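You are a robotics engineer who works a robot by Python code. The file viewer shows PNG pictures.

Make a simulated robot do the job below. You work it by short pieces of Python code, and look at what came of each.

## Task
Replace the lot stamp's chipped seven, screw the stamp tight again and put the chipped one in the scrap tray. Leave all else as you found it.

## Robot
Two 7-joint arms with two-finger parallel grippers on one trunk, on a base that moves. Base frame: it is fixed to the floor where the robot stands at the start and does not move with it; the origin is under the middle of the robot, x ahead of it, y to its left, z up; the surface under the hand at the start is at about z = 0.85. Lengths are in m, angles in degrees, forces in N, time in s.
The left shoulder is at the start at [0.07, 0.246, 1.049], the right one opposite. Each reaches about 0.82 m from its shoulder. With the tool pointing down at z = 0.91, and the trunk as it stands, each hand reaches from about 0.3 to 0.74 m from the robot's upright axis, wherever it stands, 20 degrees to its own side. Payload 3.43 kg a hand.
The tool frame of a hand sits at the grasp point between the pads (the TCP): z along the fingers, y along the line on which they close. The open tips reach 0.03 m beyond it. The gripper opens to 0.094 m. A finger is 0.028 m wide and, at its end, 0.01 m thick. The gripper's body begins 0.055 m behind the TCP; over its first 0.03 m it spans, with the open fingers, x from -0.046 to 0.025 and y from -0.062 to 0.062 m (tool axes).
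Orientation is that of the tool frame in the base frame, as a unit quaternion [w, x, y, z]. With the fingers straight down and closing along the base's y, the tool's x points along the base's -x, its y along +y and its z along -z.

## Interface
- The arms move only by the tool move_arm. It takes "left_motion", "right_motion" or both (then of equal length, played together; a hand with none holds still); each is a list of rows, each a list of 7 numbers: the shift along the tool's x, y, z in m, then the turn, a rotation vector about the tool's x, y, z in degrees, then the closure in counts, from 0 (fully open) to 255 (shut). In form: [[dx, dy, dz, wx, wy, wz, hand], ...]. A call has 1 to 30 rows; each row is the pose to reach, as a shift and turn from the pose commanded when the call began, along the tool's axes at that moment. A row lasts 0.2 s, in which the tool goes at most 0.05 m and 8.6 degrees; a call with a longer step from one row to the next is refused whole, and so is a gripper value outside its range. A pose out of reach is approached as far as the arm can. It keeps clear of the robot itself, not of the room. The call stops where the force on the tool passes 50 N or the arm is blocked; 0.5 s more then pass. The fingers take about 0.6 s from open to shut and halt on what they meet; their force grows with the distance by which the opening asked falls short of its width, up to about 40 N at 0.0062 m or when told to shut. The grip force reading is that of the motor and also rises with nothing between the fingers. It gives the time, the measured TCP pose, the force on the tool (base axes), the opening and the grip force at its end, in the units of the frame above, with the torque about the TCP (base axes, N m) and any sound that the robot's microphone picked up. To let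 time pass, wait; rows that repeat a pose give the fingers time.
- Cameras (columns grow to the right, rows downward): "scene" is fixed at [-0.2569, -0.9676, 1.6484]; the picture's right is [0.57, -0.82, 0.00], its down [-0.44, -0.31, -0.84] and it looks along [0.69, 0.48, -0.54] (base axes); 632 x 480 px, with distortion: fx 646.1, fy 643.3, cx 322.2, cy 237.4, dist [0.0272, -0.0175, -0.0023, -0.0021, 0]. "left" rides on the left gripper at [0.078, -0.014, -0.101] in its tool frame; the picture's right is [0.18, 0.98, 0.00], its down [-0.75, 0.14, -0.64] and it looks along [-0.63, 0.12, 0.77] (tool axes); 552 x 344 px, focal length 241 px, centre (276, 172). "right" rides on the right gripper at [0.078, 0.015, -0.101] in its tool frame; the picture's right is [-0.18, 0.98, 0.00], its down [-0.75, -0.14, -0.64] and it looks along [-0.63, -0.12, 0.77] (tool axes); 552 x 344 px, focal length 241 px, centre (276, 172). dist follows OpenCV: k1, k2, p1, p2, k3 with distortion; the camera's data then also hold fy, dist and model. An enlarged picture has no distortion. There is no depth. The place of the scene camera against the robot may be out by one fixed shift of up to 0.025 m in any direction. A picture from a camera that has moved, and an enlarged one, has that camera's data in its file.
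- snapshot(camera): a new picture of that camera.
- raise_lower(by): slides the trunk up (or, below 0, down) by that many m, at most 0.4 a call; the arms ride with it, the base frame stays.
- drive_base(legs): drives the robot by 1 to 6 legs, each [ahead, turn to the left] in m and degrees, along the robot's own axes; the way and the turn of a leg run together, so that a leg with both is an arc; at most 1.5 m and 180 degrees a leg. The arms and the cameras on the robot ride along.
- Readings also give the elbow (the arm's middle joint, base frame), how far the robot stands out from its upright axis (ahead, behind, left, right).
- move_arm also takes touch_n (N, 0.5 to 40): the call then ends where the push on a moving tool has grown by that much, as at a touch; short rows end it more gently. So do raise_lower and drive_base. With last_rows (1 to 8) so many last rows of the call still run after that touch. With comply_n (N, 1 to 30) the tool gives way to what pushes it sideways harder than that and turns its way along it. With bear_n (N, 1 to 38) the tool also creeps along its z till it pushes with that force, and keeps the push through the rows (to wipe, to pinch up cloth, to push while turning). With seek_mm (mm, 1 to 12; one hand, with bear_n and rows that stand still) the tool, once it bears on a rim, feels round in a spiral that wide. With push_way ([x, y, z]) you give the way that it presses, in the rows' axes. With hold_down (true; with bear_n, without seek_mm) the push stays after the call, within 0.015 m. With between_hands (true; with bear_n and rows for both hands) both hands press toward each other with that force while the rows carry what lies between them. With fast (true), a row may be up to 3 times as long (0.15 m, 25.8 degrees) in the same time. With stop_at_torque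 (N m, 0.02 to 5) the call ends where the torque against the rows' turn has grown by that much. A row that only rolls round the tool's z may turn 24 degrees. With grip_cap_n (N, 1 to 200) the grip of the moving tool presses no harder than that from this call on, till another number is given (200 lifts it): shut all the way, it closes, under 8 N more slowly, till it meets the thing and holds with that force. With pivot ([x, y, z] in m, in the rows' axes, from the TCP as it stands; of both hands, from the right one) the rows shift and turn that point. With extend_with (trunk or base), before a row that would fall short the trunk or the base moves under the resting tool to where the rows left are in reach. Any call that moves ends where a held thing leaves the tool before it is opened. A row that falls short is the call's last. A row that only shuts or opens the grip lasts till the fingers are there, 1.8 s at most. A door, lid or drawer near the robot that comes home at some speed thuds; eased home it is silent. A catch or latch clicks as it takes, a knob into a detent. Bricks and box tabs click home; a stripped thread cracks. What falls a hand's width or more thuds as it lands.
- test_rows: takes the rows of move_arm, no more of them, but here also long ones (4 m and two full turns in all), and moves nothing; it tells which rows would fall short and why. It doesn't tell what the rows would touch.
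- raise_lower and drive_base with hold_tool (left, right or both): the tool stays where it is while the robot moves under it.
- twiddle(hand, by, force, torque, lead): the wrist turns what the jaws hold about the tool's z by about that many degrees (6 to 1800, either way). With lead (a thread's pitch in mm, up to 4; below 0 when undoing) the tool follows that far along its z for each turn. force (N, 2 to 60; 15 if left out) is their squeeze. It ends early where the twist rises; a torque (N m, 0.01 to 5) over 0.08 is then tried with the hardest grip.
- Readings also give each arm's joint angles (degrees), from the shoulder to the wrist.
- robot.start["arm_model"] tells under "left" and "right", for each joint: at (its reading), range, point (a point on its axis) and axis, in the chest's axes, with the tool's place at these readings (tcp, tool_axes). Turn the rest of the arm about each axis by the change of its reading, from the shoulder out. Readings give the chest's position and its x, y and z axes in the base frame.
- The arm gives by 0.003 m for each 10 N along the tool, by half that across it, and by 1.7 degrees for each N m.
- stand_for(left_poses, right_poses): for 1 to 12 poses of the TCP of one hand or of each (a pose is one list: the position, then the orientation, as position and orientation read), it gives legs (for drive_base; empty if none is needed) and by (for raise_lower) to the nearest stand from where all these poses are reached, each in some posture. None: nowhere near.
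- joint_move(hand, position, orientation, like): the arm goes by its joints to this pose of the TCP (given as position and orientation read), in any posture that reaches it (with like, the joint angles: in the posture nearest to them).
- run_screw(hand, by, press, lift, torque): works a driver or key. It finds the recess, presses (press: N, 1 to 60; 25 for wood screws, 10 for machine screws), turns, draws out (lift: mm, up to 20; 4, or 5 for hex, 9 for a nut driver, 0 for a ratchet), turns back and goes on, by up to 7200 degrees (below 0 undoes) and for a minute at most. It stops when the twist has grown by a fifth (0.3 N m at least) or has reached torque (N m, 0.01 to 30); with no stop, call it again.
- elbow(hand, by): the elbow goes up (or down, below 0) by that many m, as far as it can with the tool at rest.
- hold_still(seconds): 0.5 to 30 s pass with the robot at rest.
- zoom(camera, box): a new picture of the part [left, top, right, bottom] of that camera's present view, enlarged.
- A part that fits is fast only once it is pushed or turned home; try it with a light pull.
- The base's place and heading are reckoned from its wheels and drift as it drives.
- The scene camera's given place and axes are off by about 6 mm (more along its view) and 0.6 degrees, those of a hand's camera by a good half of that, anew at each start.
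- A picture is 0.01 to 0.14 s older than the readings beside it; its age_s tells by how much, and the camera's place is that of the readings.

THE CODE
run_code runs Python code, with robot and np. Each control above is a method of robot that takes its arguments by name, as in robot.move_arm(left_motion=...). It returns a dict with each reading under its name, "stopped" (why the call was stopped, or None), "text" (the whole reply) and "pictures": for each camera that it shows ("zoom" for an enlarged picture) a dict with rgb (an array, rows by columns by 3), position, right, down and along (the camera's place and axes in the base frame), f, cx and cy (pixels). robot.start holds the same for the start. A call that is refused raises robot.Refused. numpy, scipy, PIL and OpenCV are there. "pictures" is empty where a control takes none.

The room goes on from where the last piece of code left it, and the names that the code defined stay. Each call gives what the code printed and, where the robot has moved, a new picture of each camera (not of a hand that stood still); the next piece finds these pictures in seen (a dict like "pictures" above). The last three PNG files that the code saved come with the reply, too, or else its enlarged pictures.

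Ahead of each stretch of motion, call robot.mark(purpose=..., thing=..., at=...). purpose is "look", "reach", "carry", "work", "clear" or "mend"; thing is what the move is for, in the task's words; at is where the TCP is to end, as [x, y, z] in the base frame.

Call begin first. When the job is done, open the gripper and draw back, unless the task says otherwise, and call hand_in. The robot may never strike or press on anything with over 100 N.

Request:
begin()

```text
The code runs in /workdir/runs/start0.
t: 0.0
left_position: [0.5563, -0.0055, 1.1168]
left_orientation: [0.0, 0.0, 1.0, 0.0]
left_contact_force: [0.4, 0.1, 0.6]
left_wrist_torque: [0.02, 0.03, 0.02]
left_finger_gap: 0.0942
left_grasp_force: 0.0
left_joint angles: [138.4, -13.7, 32.5, 41.1, 28.3, -119.1, 72.1]
left_elbow: [0.2738, 0.1603, 1.2418]
right_position: [0.363, -0.3855, 1.1175]
right_orientation: [0.0, -0.001, 1.0, 0.0]
right_contact_force: [-0.5, 0.2, -0.1]
right_wrist_torque: [0.0, 0.0, 0.04]
right_finger_gap: 0.0942
right_grasp_force: 0.1
right_joint angles: [169.6, 75.4, 47.2, 108.5, 11.7, -163.1, 106.6]
right_elbow: [0.1069, -0.5207, 1.138]
trunk travel left (down, up): [-0.629, 0.211]
robot x, y, heading: [-0.0028, 0.0006, -0.1]
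stands out: [0.612, 0.272, 0.312, 0.592]
chest position: [-0.0007, -0.0005, 1.0486]
chest axes: [[1.0, 0.0, -0.0001], [0.0, 1.0, 0.0002], [0.0001, -0.0002, 1.0]]
at 0 s; pictures: scene, right, left
```

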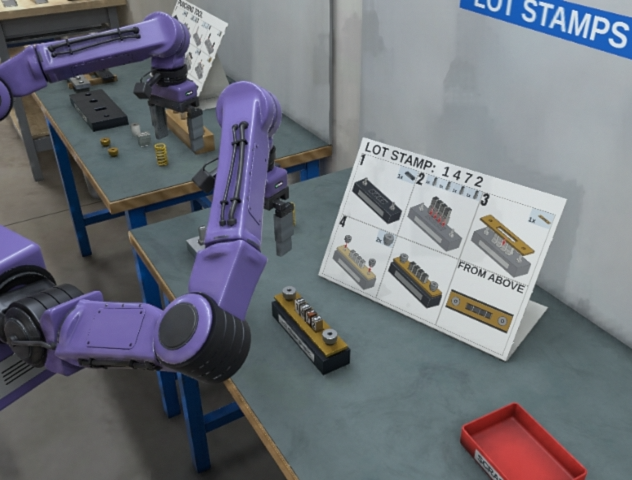

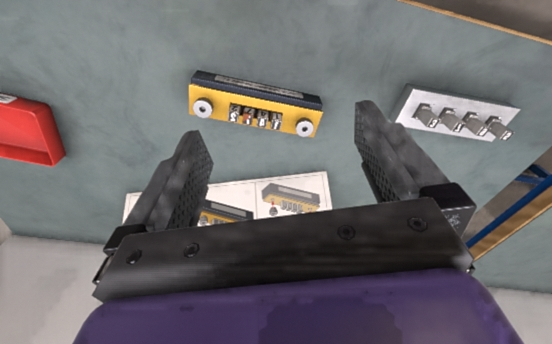

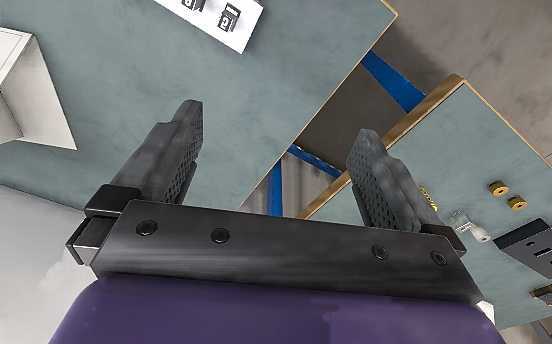

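```python
from PIL import Image
import json
def save(p,name,scale=1):
    im=Image.fromarray(p['rgb'])
    if scale!=1: im=im.resize((int(im.width*scale),int(im.height*scale)),Image.LANCZOS)
    im.save(name)
z=robot.zoom(camera='scene',box=[310,125,580,370]); save(z['pictures']['zoom'],'card.png')
print(z['text'])
z=robot.zoom(camera='right',box=[175,55,335,155]); save(z['pictures']['zoom'],'stamp.png')
z=robot.zoom(camera='right',box=[385,65,535,160]); save(z['pictures']['zoom'],'rack.png')
for k,v in robot.start['pictures'].items():
    print(k,{a:b for a,b in v.items() if a!='rgb'})
print(robot.start['arm_model'])
```

```text
1.95 times; it has an f, cx and cy of its own
scene {'position': array([-0.2569, -0.9676,  1.6484]), 'right': array([ 0.5744, -0.8186,  0.    ]), 'down': array([-0.4419, -0.3101, -0.8418]), 'along': array([ 0.689 ,  0.4835, -0.5398]), 'f': 646.1, 'cx': 322.2, 'cy': 237.4, 'fy': 643.3, 'dist': array([ 0.0272, -0.0175, -0.0023, -0.0021,  0.    ]), 'model': 'radial', 'age_s': 0.123}
right {'position': array([ 0.2872, -0.3715,  1.2178]), 'right': array([ 1.835e-01,  9.830e-01, -3.000e-04]), 'down': array([ 0.7541, -0.1406,  0.6415]), 'along': array([ 0.6306, -0.118 , -0.7671]), 'f': 240.6, 'cx': 276.0, 'cy': 172.0, 'age_s': 0.135}
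left {'position': array([ 0.4795, -0.0197,  1.2183]), 'right': array([-0.1835,  0.9831, -0.0012]), 'down': array([0.753 , 0.1413, 0.6427]), 'along': array([ 0.6319,  0.1169, -0.7662]), 'f': 240.6, 'cx': 276.0, 'cy': 172.0, 'age_s': 0.139}
{'left': {'at': [138.35, -13.7, 32.54, 41.14, 28.32, -119.11, 72.06], 'range': [[-66.0, 170.0], [-23.0, 147.0], [-147.0, 147.0], [2.0, 144.0], [-164.0, 164.0], [-164.0, 164.0], [-172.0, 172.0]], 'point': [[0.0699, 0.1773, 0.0], [0.0699, 0.2465, 0.0], [0.1259, 0.2259, 0.0631], [0.2729, 0.1625, 0.1908], [0.3638, 0.1137, 0.232], [0.556, -0.0051, 0.2584], [0.556, -0.0051, 0.2034]], 'axis': [[0.0, -1.0, 0.0002], [-0.7474, 0.0001, 0.6644], [-0.6455, 0.2366, -0.7262], [0.5346, 0.819, -0.2084], [-0.845, 0.5221, -0.1158], [-0.8244, -0.2655, 0.4998], [-0.0007, 0.001, 1.0]], 'slides': [False, False, False, False, False, False, False], 'tcp': [0.5561, -0.0053, 0.0684], 'tool_axes': [[-1.0, 0.0009, -0.0007], [0.0009, 1.0, -0.001], [0.0007, -0.001, -1.0]]}, 'right': {'at': [169.6, 75.36, 47.22, 108.48, 11.68, -163.14, 106.55], 'range': [[-66.0, 170.0], [-23.0, 147.0], [-147.0, 147.0], [2.0, 144.0], [-164.0, 164.0], [-164.0, 164.0], [-172.0, 172.0]], 'point': [[0.0699, -0.1768, 0.0001], [0.0699, -0.2461, 0.0001], [0.0738, -0.3301, 0.0217], [0.1067, -0.5207, 0.0892], [0.1947, -0.4945, 0.1517], [0.3632, -0.3847, 0.258], [0.3632, -0.3848, 0.203]], 'axis': [[0.0, -1.0, 0.0002], [0.9836, 0.0, -0.1804], [0.0456, -0.9675, 0.2488], [-0.6034, 0.1718, 0.7787], [0.7406, 0.4827, 0.4674], [0.8303, 0.2462, -0.4999], [0.0006, -0.0009, -1.0]], 'slides': [False, False, False, False, False, False, False], 'tcp': [0.3633, -0.3849, 0.068], 'tool_axes': [[-1.0, 0.0, -0.0006], [0.0, 1.0, -0.0009], [0.0006, -0.0009, -1.0]]}}
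at 0 s; pictures: card.png, stamp.png, rack.png
```

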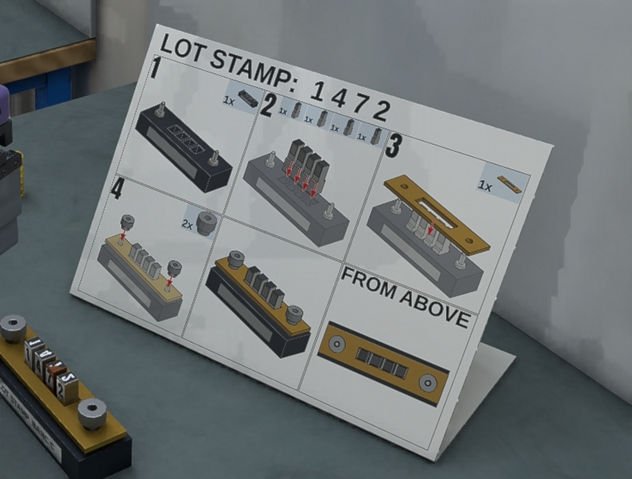

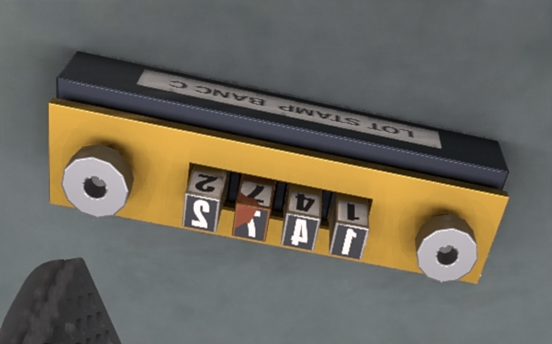

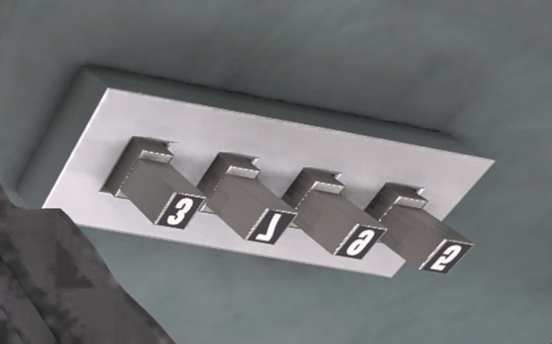

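```python
z=robot.zoom(camera='scene',box=[395,155,510,250]); save(z['pictures']['zoom'],'card2.png',1.5)
z=robot.zoom(camera='scene',box=[435,250,535,345]); save(z['pictures']['zoom'],'card3.png',1.5)
z=robot.zoom(camera='scene',box=[255,275,375,380]); save(z['pictures']['zoom'],'stamp_s.png',1.5)
```

```text
at 0 s; pictures: card2.png, card3.png, stamp_s.png
```

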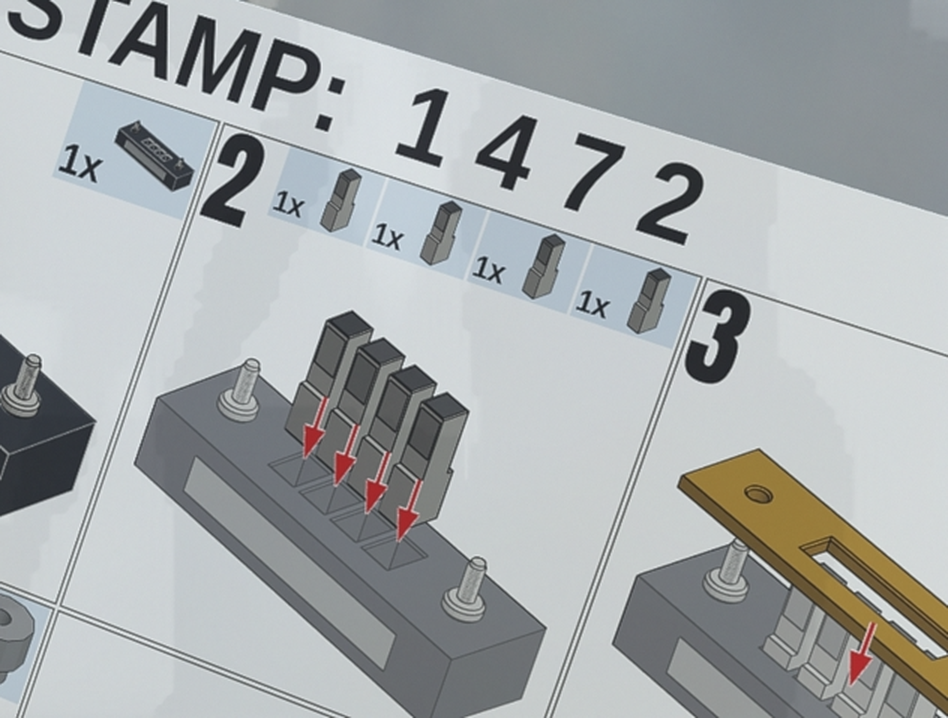

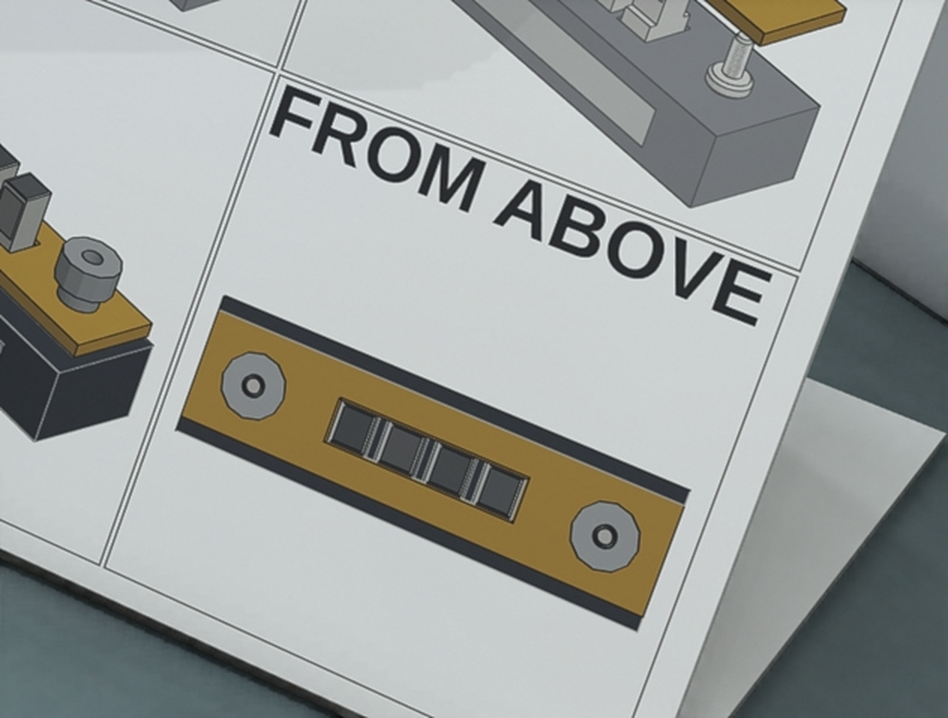

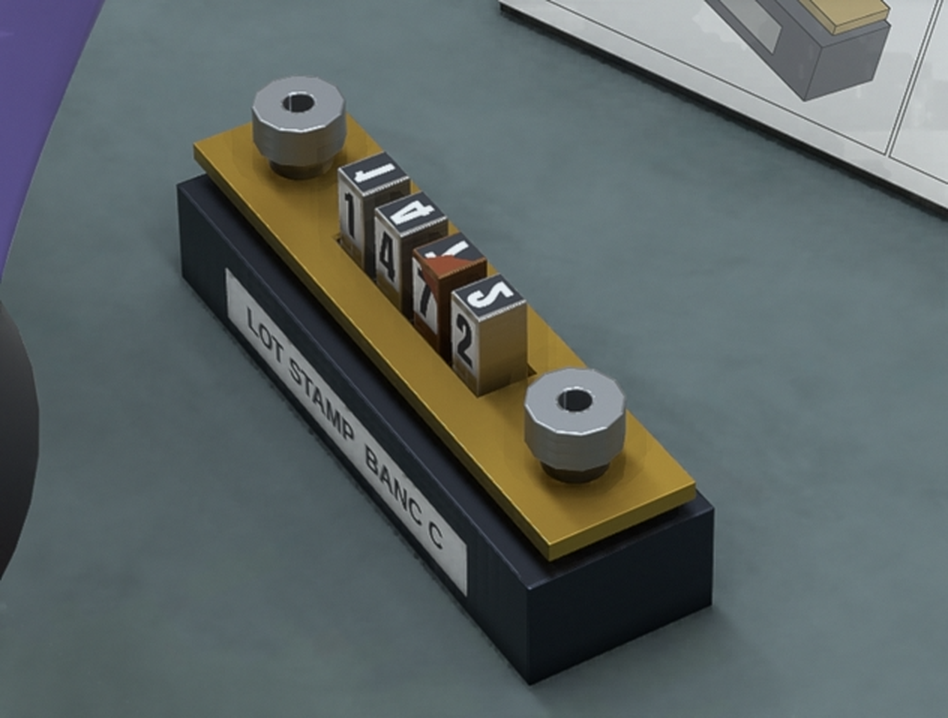

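```python
z=robot.zoom(camera='right',box=[215,85,307,142]); save(z['pictures']['zoom'],'a.png',2)
z=robot.zoom(camera='right',box=[412,88,520,155]); save(z['pictures']['zoom'],'b.png',2)
z=robot.zoom(camera='left',box=[150,0,275,78]); save(z['pictures']['zoom'],'c.png',2)
```

```text
at 0 s; pictures: a.png, b.png, c.png
```

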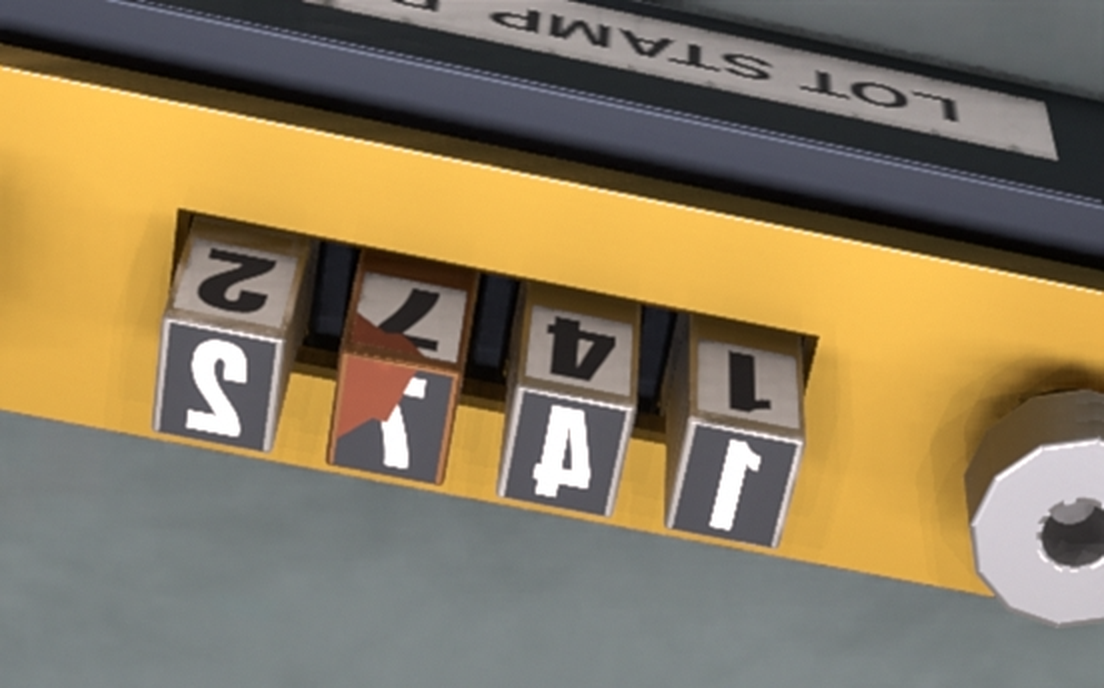

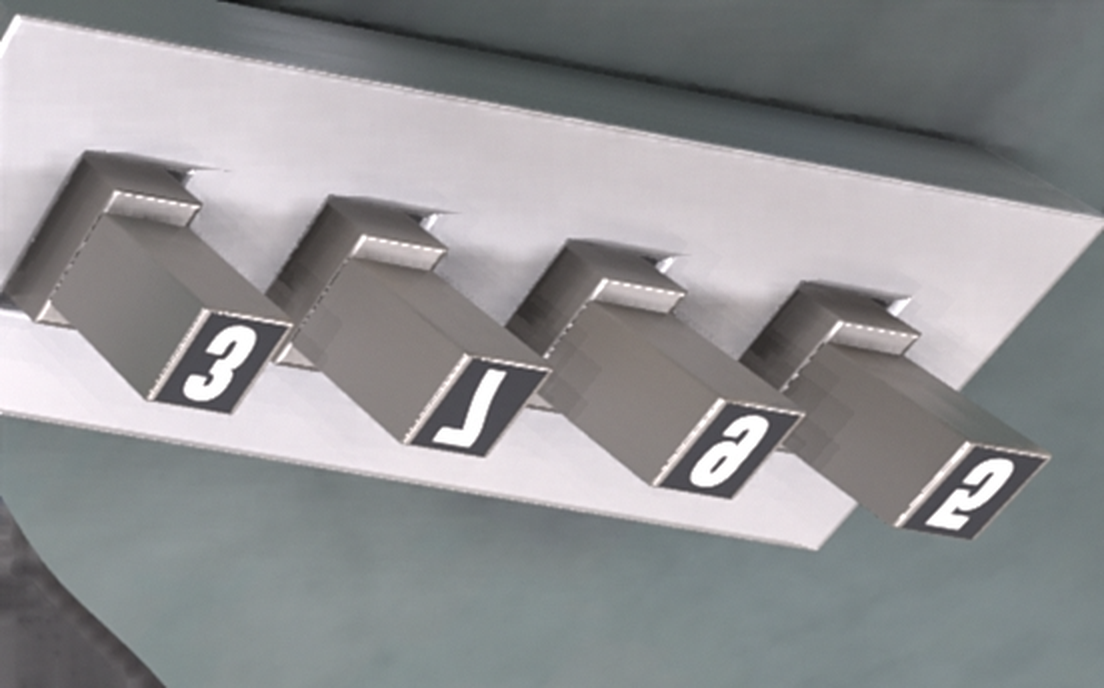

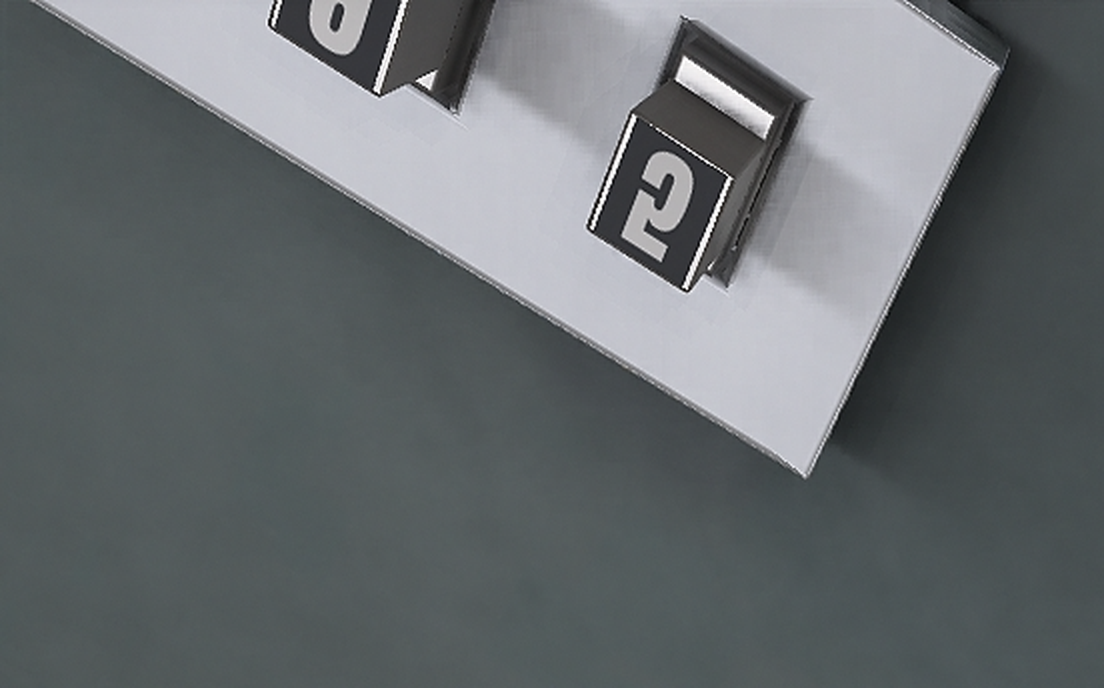

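```python
import cv2
from scipy.spatial.transform import Rotation as Rot
from scipy.optimize import least_squares
def ray(p,u,v):
    if 'dist' in p and p.get('dist') is not None:
        K=np.array([[p['f'],0,p['cx']],[0,p.get('fy',p['f']),p['cy']],[0,0,1]])
        x,y=cv2.undistortPoints(np.array([[[u,v]]],float),K,np.array(p['dist'],float))[0,0]
    else:
        x=(u-p['cx'])/p['f']; y=(v-p['cy'])/p.get('fy',p['f'])
    d=x*np.array(p['right'])+y*np.array(p['down'])+np.array(p['along'])
    return np.array(p['position']),d/np.linalg.norm(d)
def hit(p,u,v,z):
    o,d=ray(p,u,v); return o+d*(z-o[2])/d[2]
def proj(p,X):
    d=np.array(X)-p['position']; w=d@p['along']
    return np.array([p['cx']+p['f']*(d@p['right'])/w, p['cy']+p.get('fy',p['f'])*(d@p['down'])/w])
def tri(rs):
    A=np.zeros((3,3));b=np.zeros(3)
    for o,d in rs:
        M=np.eye(3)-np.outer(d,d);A+=M;b+=M@o
    X=np.linalg.solve(A,b)
    return X,[np.linalg.norm((np.eye(3)-np.outer(d,d))@(X-o)) for o,d in rs]
np.set_printoptions(precision=4,suppress=True,linewidth=150)
Z={}
def zoom(name,cam,box,scale=2):
    z=robot.zoom(camera=cam,box=box); p=z['pictures']['zoom']; Z[name]=p; save(p,name+'.png',scale); 
    print(name,p['rgb'].shape,{a:b for a,b in p.items() if a!='rgb'})
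    return p
zoom('r0_stamp','right',[180,60,332,155])
zoom('s0_stamp','scene',[255,280,375,380])
zoom('r0_rack','right',[385,70,530,160])
```

```text
r0_stamp (344, 552, 3) {'position': array([ 0.2872, -0.3715,  1.2178]), 'right': array([ 0.1835,  0.983 , -0.0003]), 'down': array([ 0.7541, -0.1406,  0.6415]), 'along': array([ 0.6306, -0.118 , -0.7671]), 'f': 871.2, 'cx': 348.4, 'cy': 405.6, 'age_s': 0.135}
s0_stamp (479, 632, 3) {'position': array([-0.2569, -0.9676,  1.6484]), 'right': array([ 0.5744, -0.8186,  0.    ]), 'down': array([-0.4419, -0.3101, -0.8418]), 'along': array([ 0.689 ,  0.4835, -0.5398]), 'f': 3077.5, 'cx': 349.9, 'cy': -204.0, 'age_s': 0.123}
r0_rack (344, 552, 3) {'position': array([ 0.2872, -0.3715,  1.2178]), 'right': array([ 0.1835,  0.983 , -0.0003]), 'down': array([ 0.7541, -0.1406,  0.6415]), 'along': array([ 0.6306, -0.118 , -0.7671]), 'f': 915.9, 'cx': -415.0, 'cy': 389.0, 'age_s': 0.135}
at 0 s; pictures: r0_stamp.png, s0_stamp.png, r0_rack.png
```

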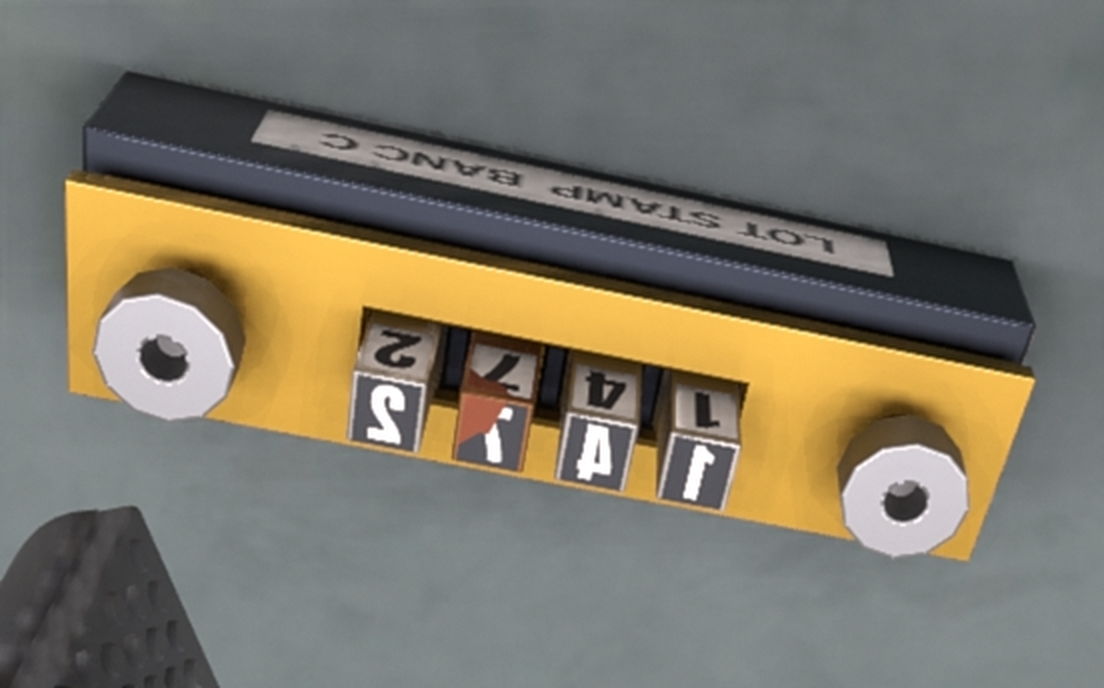

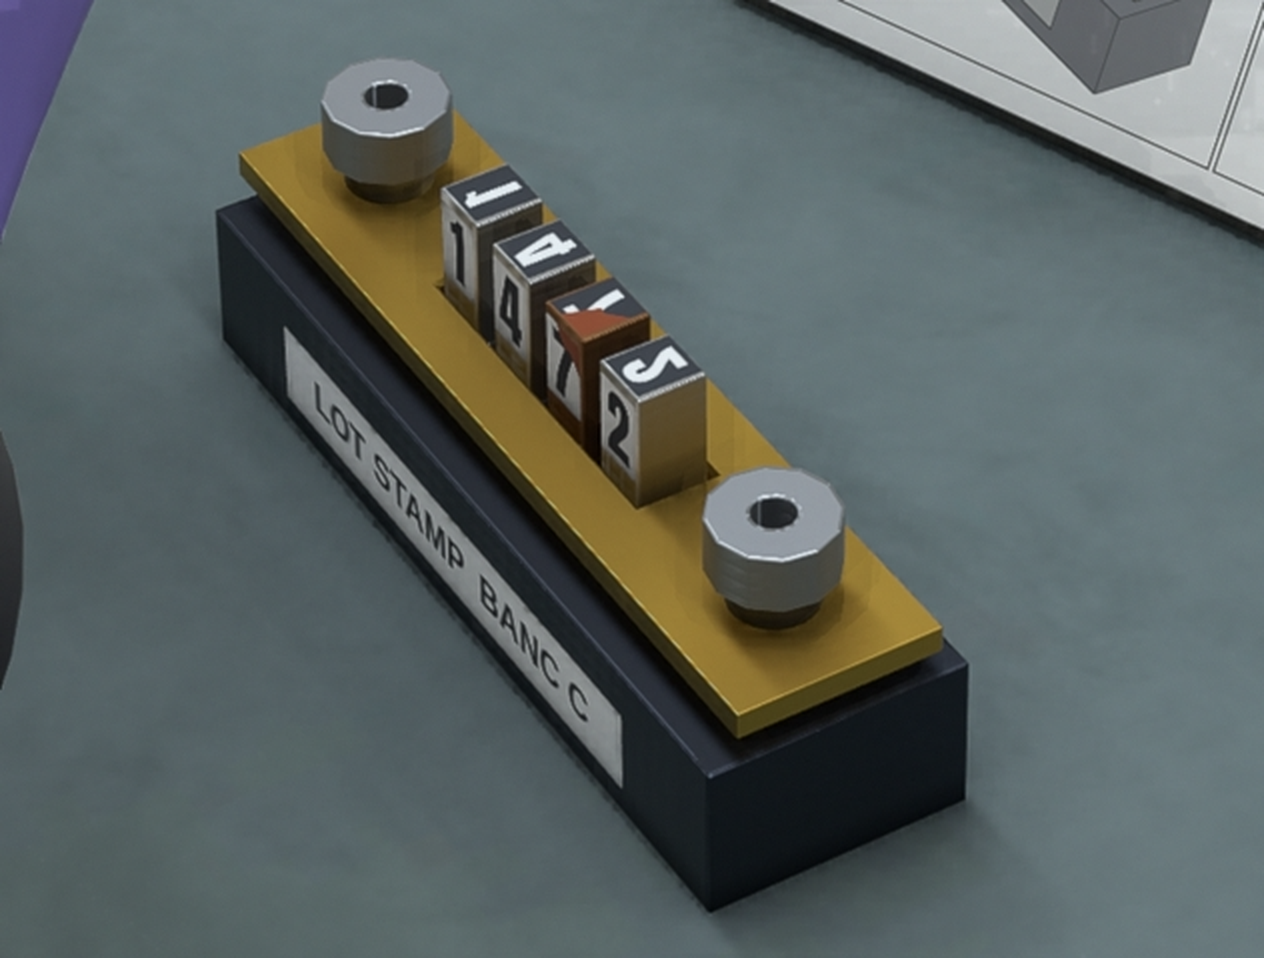

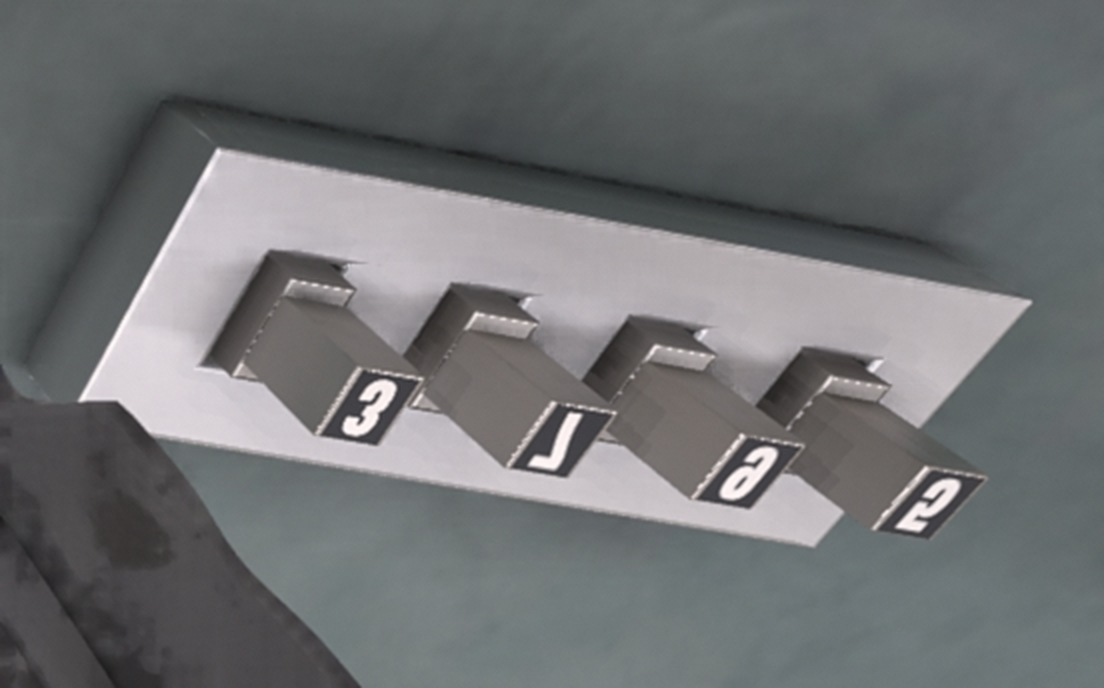

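```python
R=Z['r0_stamp'];S=Z['s0_stamp']
C={'nutR':((164,357),(773,512)),'nutL':((905,500),(386,95)),
'pl_nR':((66,180),(739,714)),'pl_nL':((1034,378),(240,154)),'pl_fR':((70,391),(942,629)),
'bt_nR':((85,127),(709,776)),'bb_nR':((127,71),(709,911)),'bt_nL':((1034,325),(217,211)),'bb_nL':((1013,261),(224,343)),
't2_nR':((357,371),(641,397)),'t2_nL':((427,384),(601,360)),'t2_fR':((349,441),(705,373)),'t2_fL':((417,452),(665,337)),
't1_nR':((669,431),(480,222)),'t1_nL':((739,444),(443,188)),'t1_fR':((657,498),(542,199)),'t1_fL':((724,510),(505,166)),
't7_nR':((462,392),(586,338)),'t7_nL':((532,404),(546,302)),'t7_fR':((453,460),(649,314)),'t7_fL':((521,472),(610,279)),
'win_nR':((364,307),(637,507)),'win_nL':((749,383),(437,289))}
P0={}
for k,(a,b) in C.items():
    X,e=tri([ray(R,a[0]/2,a[1]/2),ray(S,b[0]/2,b[1]/2)]); P0[k]=X
    print(k,X,np.round(e[0]*1000,1))
zoom('l0_rack','left',[150,0,275,78])
zoom('s0_rack','scene',[170,190,310,290])
```

```text
nutR [ 0.418  -0.4994  0.9209] 10.9
nutL [ 0.4749 -0.3682  0.9196] 12.0
pl_nR [ 0.3889 -0.5118  0.9026] 10.9
pl_nL [ 0.4616 -0.3408  0.9029] 12.2
pl_fR [ 0.4293 -0.5288  0.9003] 10.5
bt_nR [ 0.3835 -0.5091  0.8912] 10.9
bb_nR [ 0.383  -0.5092  0.8596] 10.9
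bt_nL [ 0.4553 -0.3392  0.8927] 12.2
bb_nL [ 0.4553 -0.3391  0.8599] 12.1
t2_nR [ 0.4261 -0.4644  0.9245] 11.4
t2_nL [ 0.4308 -0.4523  0.9243] 11.2
t2_fR [ 0.4395 -0.47    0.9236] 10.8
t2_fL [ 0.4441 -0.458   0.9233] 10.7
t1_nR [ 0.4489 -0.4105  0.9248] 11.9
t1_nL [ 0.4542 -0.398   0.9239] 11.7
t1_fR [ 0.4632 -0.4153  0.923 ] 11.4
t1_fL [ 0.4685 -0.4029  0.9221] 11.2
t7_nR [ 0.4337 -0.4465  0.9245] 11.5
t7_nL [ 0.4384 -0.4343  0.9243] 11.3
t7_fR [ 0.4473 -0.4518  0.9234] 11.0
t7_fL [ 0.4522 -0.4396  0.9228] 10.8
win_nR [ 0.4229 -0.4656  0.902 ] 11.1
win_nL [ 0.454  -0.3958  0.8993] 11.7
l0_rack (344, 552, 3) {'position': array([ 0.4795, -0.0197,  1.2183]), 'right': array([-0.1835,  0.9831, -0.0012]), 'down': array([0.753 , 0.1413, 0.6427]), 'along': array([ 0.6319,  0.1169, -0.7662]), 'f': 1061.0, 'cx': 556.1, 'cy': 758.6, 'age_s': 0.139}
s0_rack (479, 632, 3) {'position': array([-0.2569, -0.9676,  1.6484]), 'right': array([ 0.5744, -0.8186,  0.    ]), 'down': array([-0.4419, -0.3101, -0.8418]), 'along': array([ 0.689 ,  0.4835, -0.5398]), 'f': 2924.0, 'cx': 686.9, 'cy': 227.3, 'age_s': 0.123}
at 0 s; pictures: l0_rack.png, s0_rack.png
```

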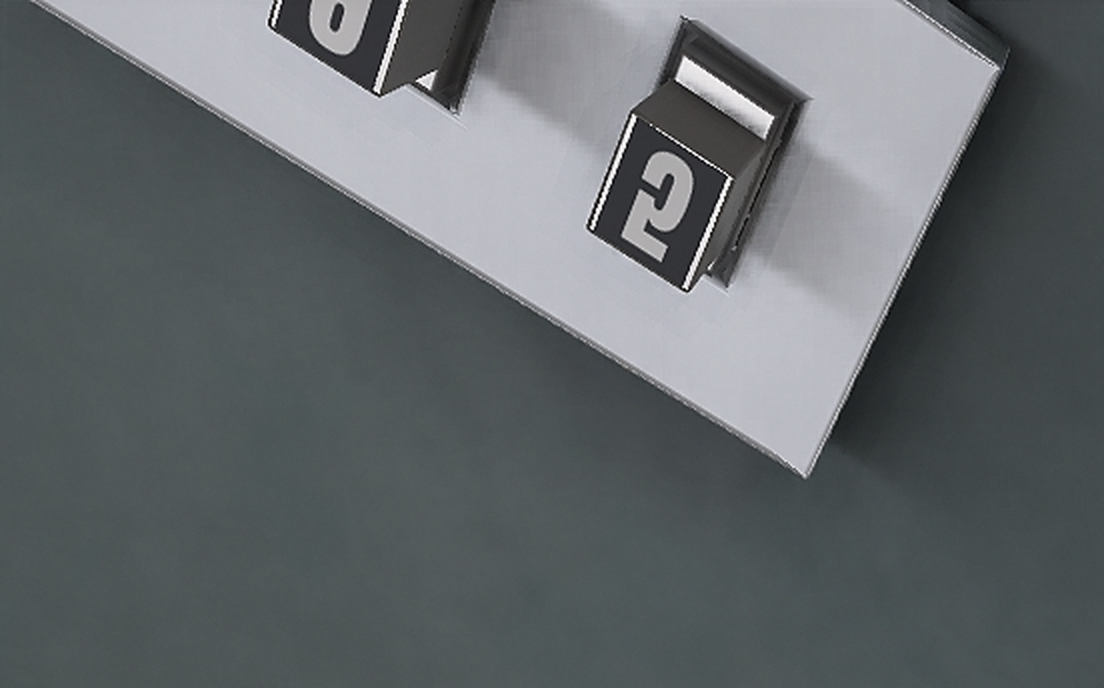

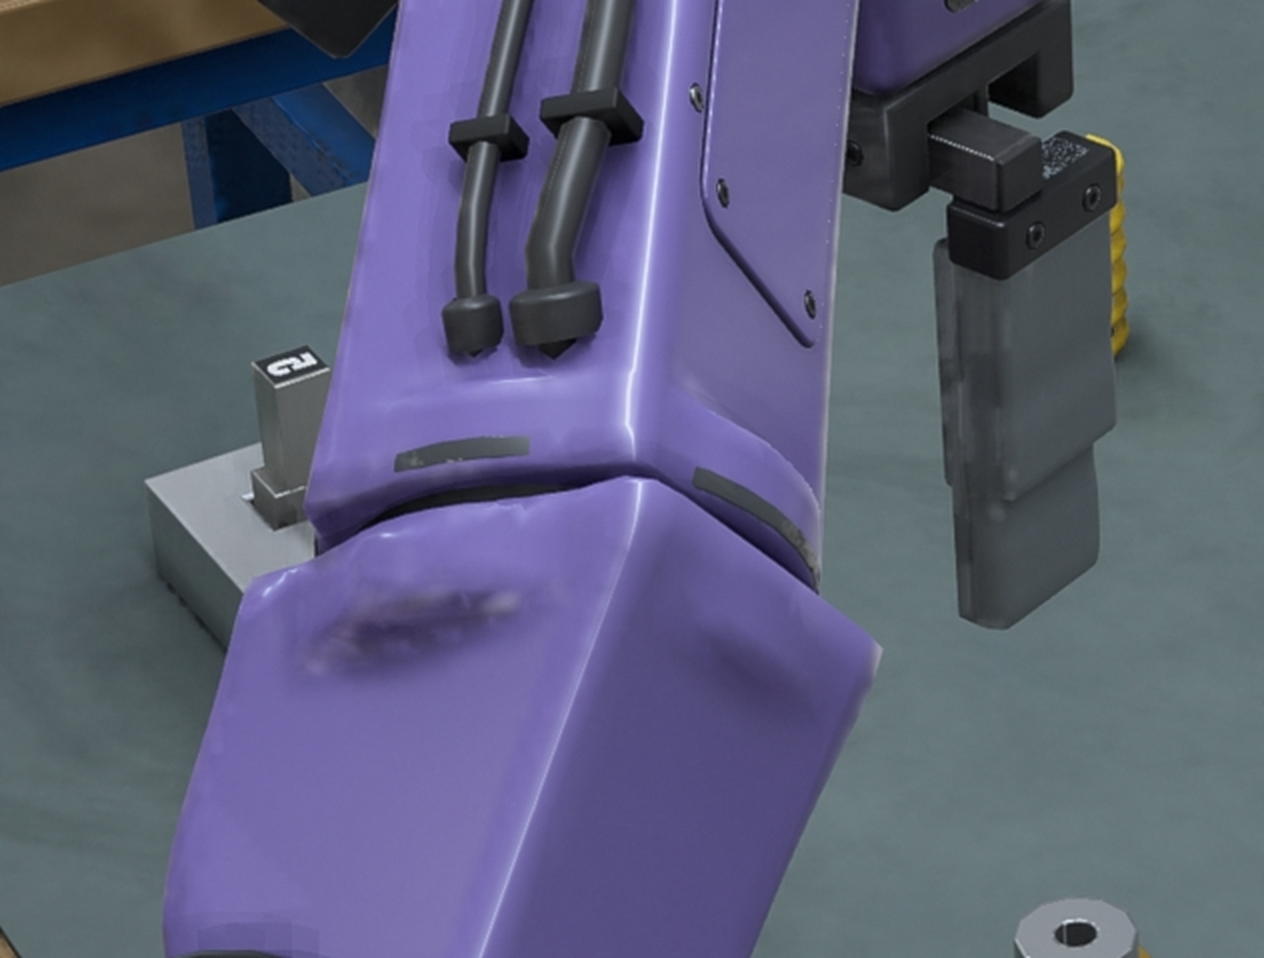

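```python
RR=Z['r0_rack'];LR=Z['l0_rack'];SR=Z['s0_rack']
C2={'t5_nR':((928,467),(635,111),(273,385)),'t5_nL':((988,477),(735,177),(251,358)),'t5_fR':((872,530),(587,228),(329,370)),'t5_fL':((931,540),(688,293),(306,345)),
't6_fR':((691,498),(268,27),None),'t6_fL':((751,508),(380,96),None),'rk_nL':((1031,300),(1001,67),(145,482)),'rk_fL':((815,547),(806,478),None),'rkb_nL':((935,243),(1010,48),(158,576))}
for k,(a,b,c) in C2.items():
    X,e=tri([ray(RR,a[0]/2,a[1]/2),ray(LR,b[0]/2,b[1]/2)]); P0[k]=X
    s=''
    if c: 
        o,d=ray(SR,c[0]/2,c[1]/2); s=(np.eye(3)-np.outer(d,d))@(X-o)
    print(k,X,np.round(e[0]*1000,1),s)
for zt in (0.845,0.85,0.855):
    print(zt,hit(R,127/2,71/2,zt),hit(R,1013/2,261/2,zt), hit(S,709/2,911/2,zt),hit(S,224/2,343/2,zt),hit(S,965/2,798/2,zt))
```

```text
t5_nR [ 0.5256 -0.0716  0.9086] 1.0 [-0.0242  0.0134 -0.0106]
t5_nL [ 0.5303 -0.0591  0.9085] 1.0 [-0.0249  0.0135 -0.0111]
t5_fR [ 0.539  -0.0769  0.909 ] 0.8 [-0.0236  0.0138 -0.0099]
t5_fL [ 0.5441 -0.064   0.9085] 0.8 [-0.024   0.014  -0.0101]
t6_fR [ 0.5247 -0.1148  0.9093] 0.5 
t6_fL [ 0.5295 -0.1021  0.9088] 0.7 
rk_nL [ 0.5172 -0.0293  0.8695] 1.1 [-0.0261  0.014  -0.0104]
rk_fL [ 0.5736 -0.0504  0.8699] 0.8 
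rkb_nL [ 0.5173 -0.0289  0.8423] 0.9 [-0.0263  0.0141 -0.0101]
0.845 [ 0.3769 -0.5077  0.845 ] [ 0.4509 -0.3312  0.845 ] [ 0.407  -0.5037  0.845 ] [ 0.4817 -0.3312  0.845 ] [ 0.4581 -0.5259  0.845 ]
0.85 [ 0.3757 -0.5059  0.85  ] [ 0.4487 -0.3318  0.85  ] [ 0.4029 -0.5066  0.85  ] [ 0.4771 -0.3352  0.85  ] [ 0.4536 -0.5286  0.85  ]
0.855 [ 0.3745 -0.504   0.855 ] [ 0.4465 -0.3323  0.855 ] [ 0.3988 -0.5095  0.855 ] [ 0.4725 -0.3391  0.855 ] [ 0.4492 -0.5314  0.855 ]
at 0 s; pictures: none, as the robot has not moved
```

```python
zoom('r0_f1','right',[110,115,270,215])
zoom('s0_f','scene',[240,180,330,265],1.5)
zoom('s0_fl','scene',[125,80,225,160],1.5)
p=robot.start['pictures']['right']
print(hit(p,400,0,0.845),hit(p,551,41,0.845))
print('tray', hit(p,47,104,0.87),hit(p,66,155,0.87),hit(p,0,94,0.87))
print('card',hit(p,327,171,0.845),hit(p,125,194,0.845))
```

```text
r0_f1 (344, 552, 3) {'position': array([ 0.2872, -0.3715,  1.2178]), 'right': array([ 0.1835,  0.983 , -0.0003]), 'down': array([ 0.7541, -0.1406,  0.6415]), 'along': array([ 0.6306, -0.118 , -0.7671]), 'f': 827.6, 'cx': 571.8, 'cy': 196.1, 'age_s': 0.135}
s0_f (479, 632, 3) {'position': array([-0.2569, -0.9676,  1.6484]), 'right': array([ 0.5744, -0.8186,  0.    ]), 'down': array([-0.4419, -0.3101, -0.8418]), 'along': array([ 0.689 ,  0.4835, -0.5398]), 'f': 3624.3, 'cx': 524.2, 'cy': 323.2, 'age_s': 0.123}
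s0_fl (479, 632, 3) {'position': array([-0.2569, -0.9676,  1.6484]), 'right': array([ 0.5744, -0.8186,  0.    ]), 'down': array([-0.4419, -0.3101, -0.8418]), 'along': array([ 0.689 ,  0.4835, -0.5398]), 'f': 3860.2, 'cx': 1190.6, 'cy': 939.9, 'age_s': 0.123}
[ 0.3438 -0.2227  0.845 ] [ 0.4307 -0.0103  0.845 ]
tray [ 0.3763 -0.7434  0.87  ] [ 0.4658 -0.7852  0.87  ] [ 0.3499 -0.7997  0.87  ]
card [ 0.6099 -0.3275  0.845 ] [ 0.5948 -0.7651  0.845 ]
at 0 s; pictures: r0_f1.png, s0_f.png, s0_fl.png
```

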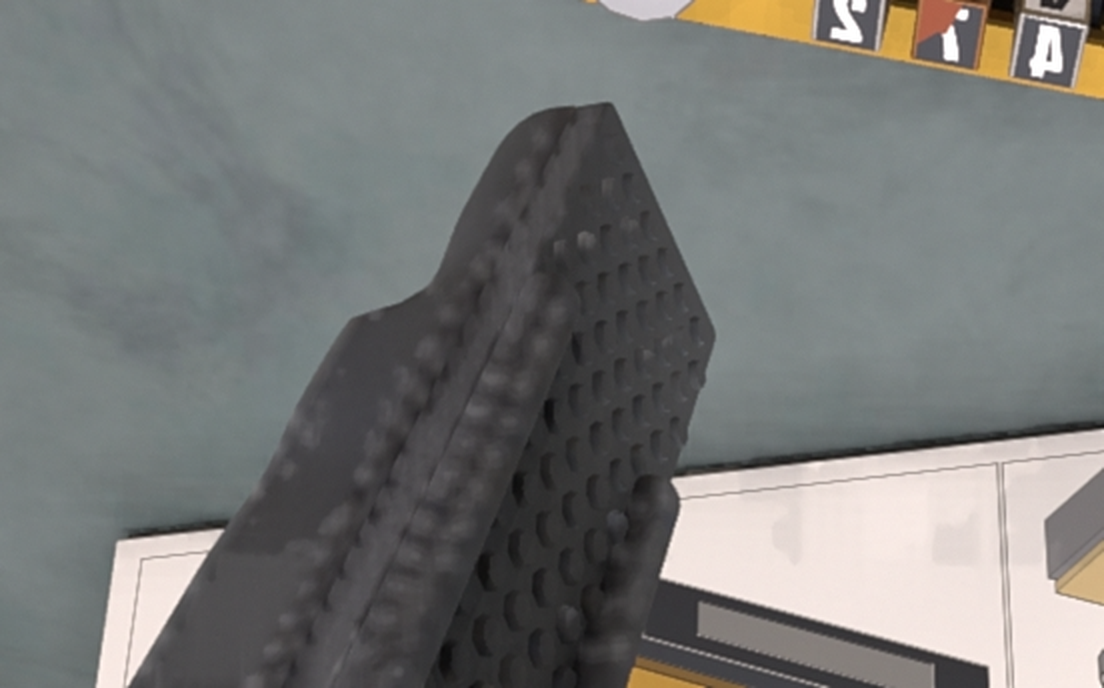

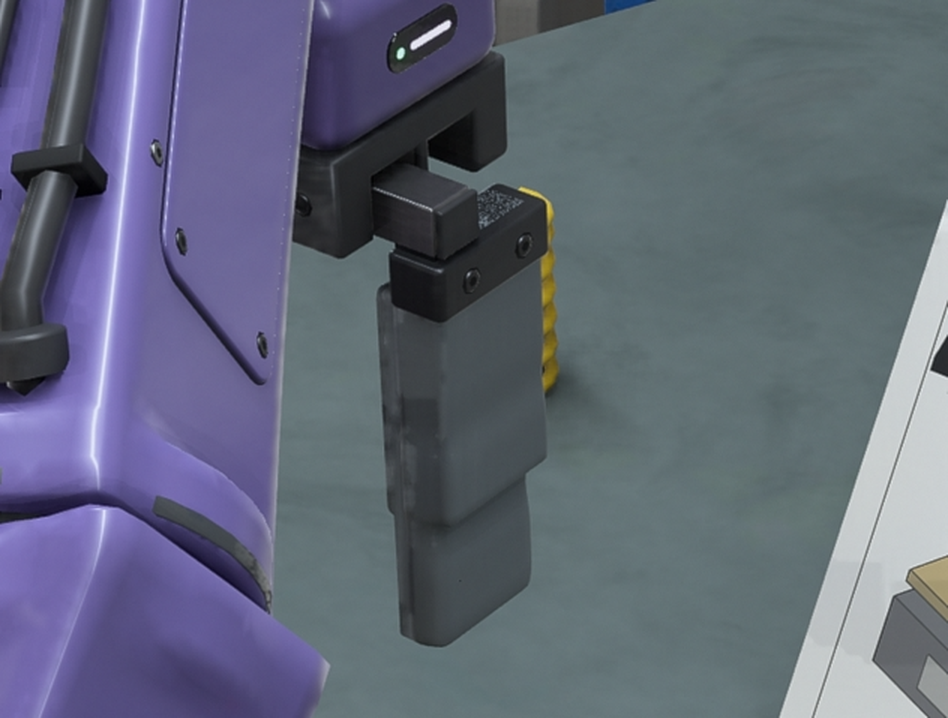

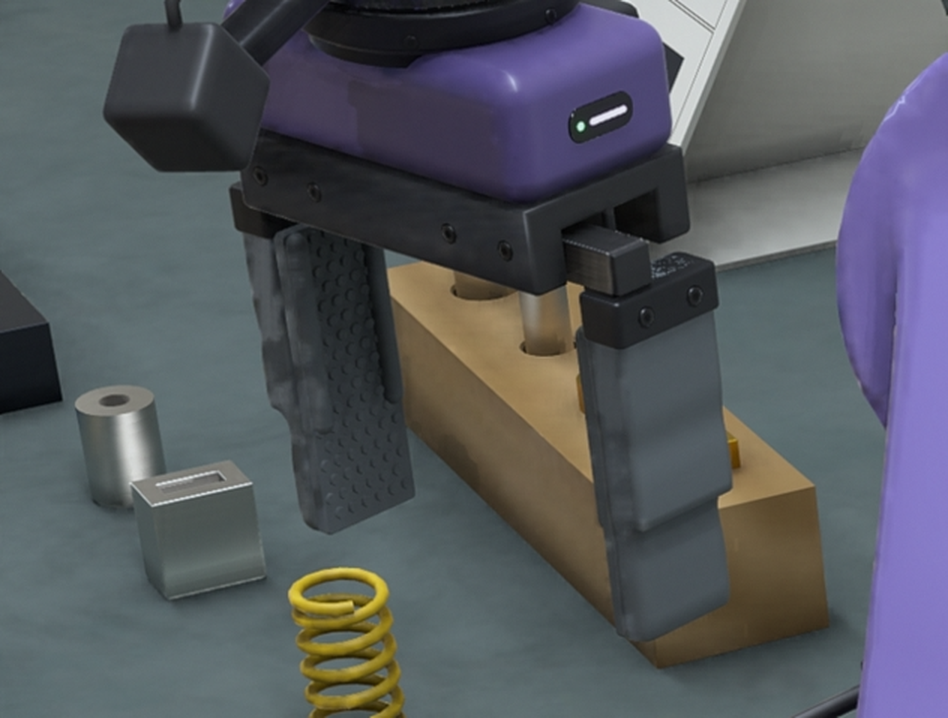

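```python
def Rq(q): return Rot.from_quat([q[1],q[2],q[3],q[0]]).as_matrix()
st=robot.start
print([k for k in st.keys()])
pos0=np.array(st['right_position']);R0=Rq(st['right_orientation'])
def tool_hit(p,u,v,pos,Rm,axis,val):
    o,d=ray(p,u,v); o=Rm.T@(o-pos); d=Rm.T@d
    return o+d*(val-o[axis])/d[axis]
F=Z['r0_f1']
for uv in [(611,103),(715,336),(678,497),(560,260)]:
    print(uv,tool_hit(F,uv[0]/2,uv[1]/2,pos0,R0,1,-0.0471),tool_hit(F,uv[0]/2,uv[1]/2,pos0,R0,2,0.03))
zoom('r0_f2','right',[325,90,485,190])
print('cam in tool',R0.T@(F['position']-pos0), R0.T@F['right'],R0.T@F['down'],R0.T@F['along'])
```

```text
['stopped', 'text', 't', 'left_position', 'left_orientation', 'left_contact_force', 'left_wrist_torque', 'left_finger_gap', 'left_grasp_force', 'left_joint angles', 'left_elbow', 'right_position', 'right_orientation', 'right_contact_force', 'right_wrist_torque', 'right_finger_gap', 'right_grasp_force', 'right_joint angles', 'right_elbow', 'trunk travel left (down, up)', 'robot x, y, heading', 'stands out', 'chest position', 'chest axes', 'pictures', 'arm_model']
(611, 103) [ 0.0103 -0.0471  0.0308] [ 0.0107 -0.0467  0.03  ]
(715, 336) [-0.0167 -0.0471  0.0307] [-0.0162 -0.0468  0.03  ]
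(678, 497) [-0.019  -0.0471  0.0096] [-0.0365 -0.0584  0.03  ]
(560, 260) [ 0.0077 -0.0471  0.01  ] [-0.0046 -0.0582  0.03  ]
r0_f2 (344, 552, 3) {'position': array([ 0.2872, -0.3715,  1.2178]), 'right': array([ 0.1835,  0.983 , -0.0003]), 'down': array([ 0.7541, -0.1406,  0.6415]), 'along': array([ 0.6306, -0.118 , -0.7671]), 'f': 827.6, 'cx': -167.8, 'cy': 282.1, 'age_s': 0.135}
cam in tool [ 0.0758  0.0142 -0.1003] [-0.1855  0.9826  0.0003] [-0.7538 -0.1421 -0.6415] [-0.6304 -0.1193  0.7671]
at 0 s; pictures: r0_f2.png
```

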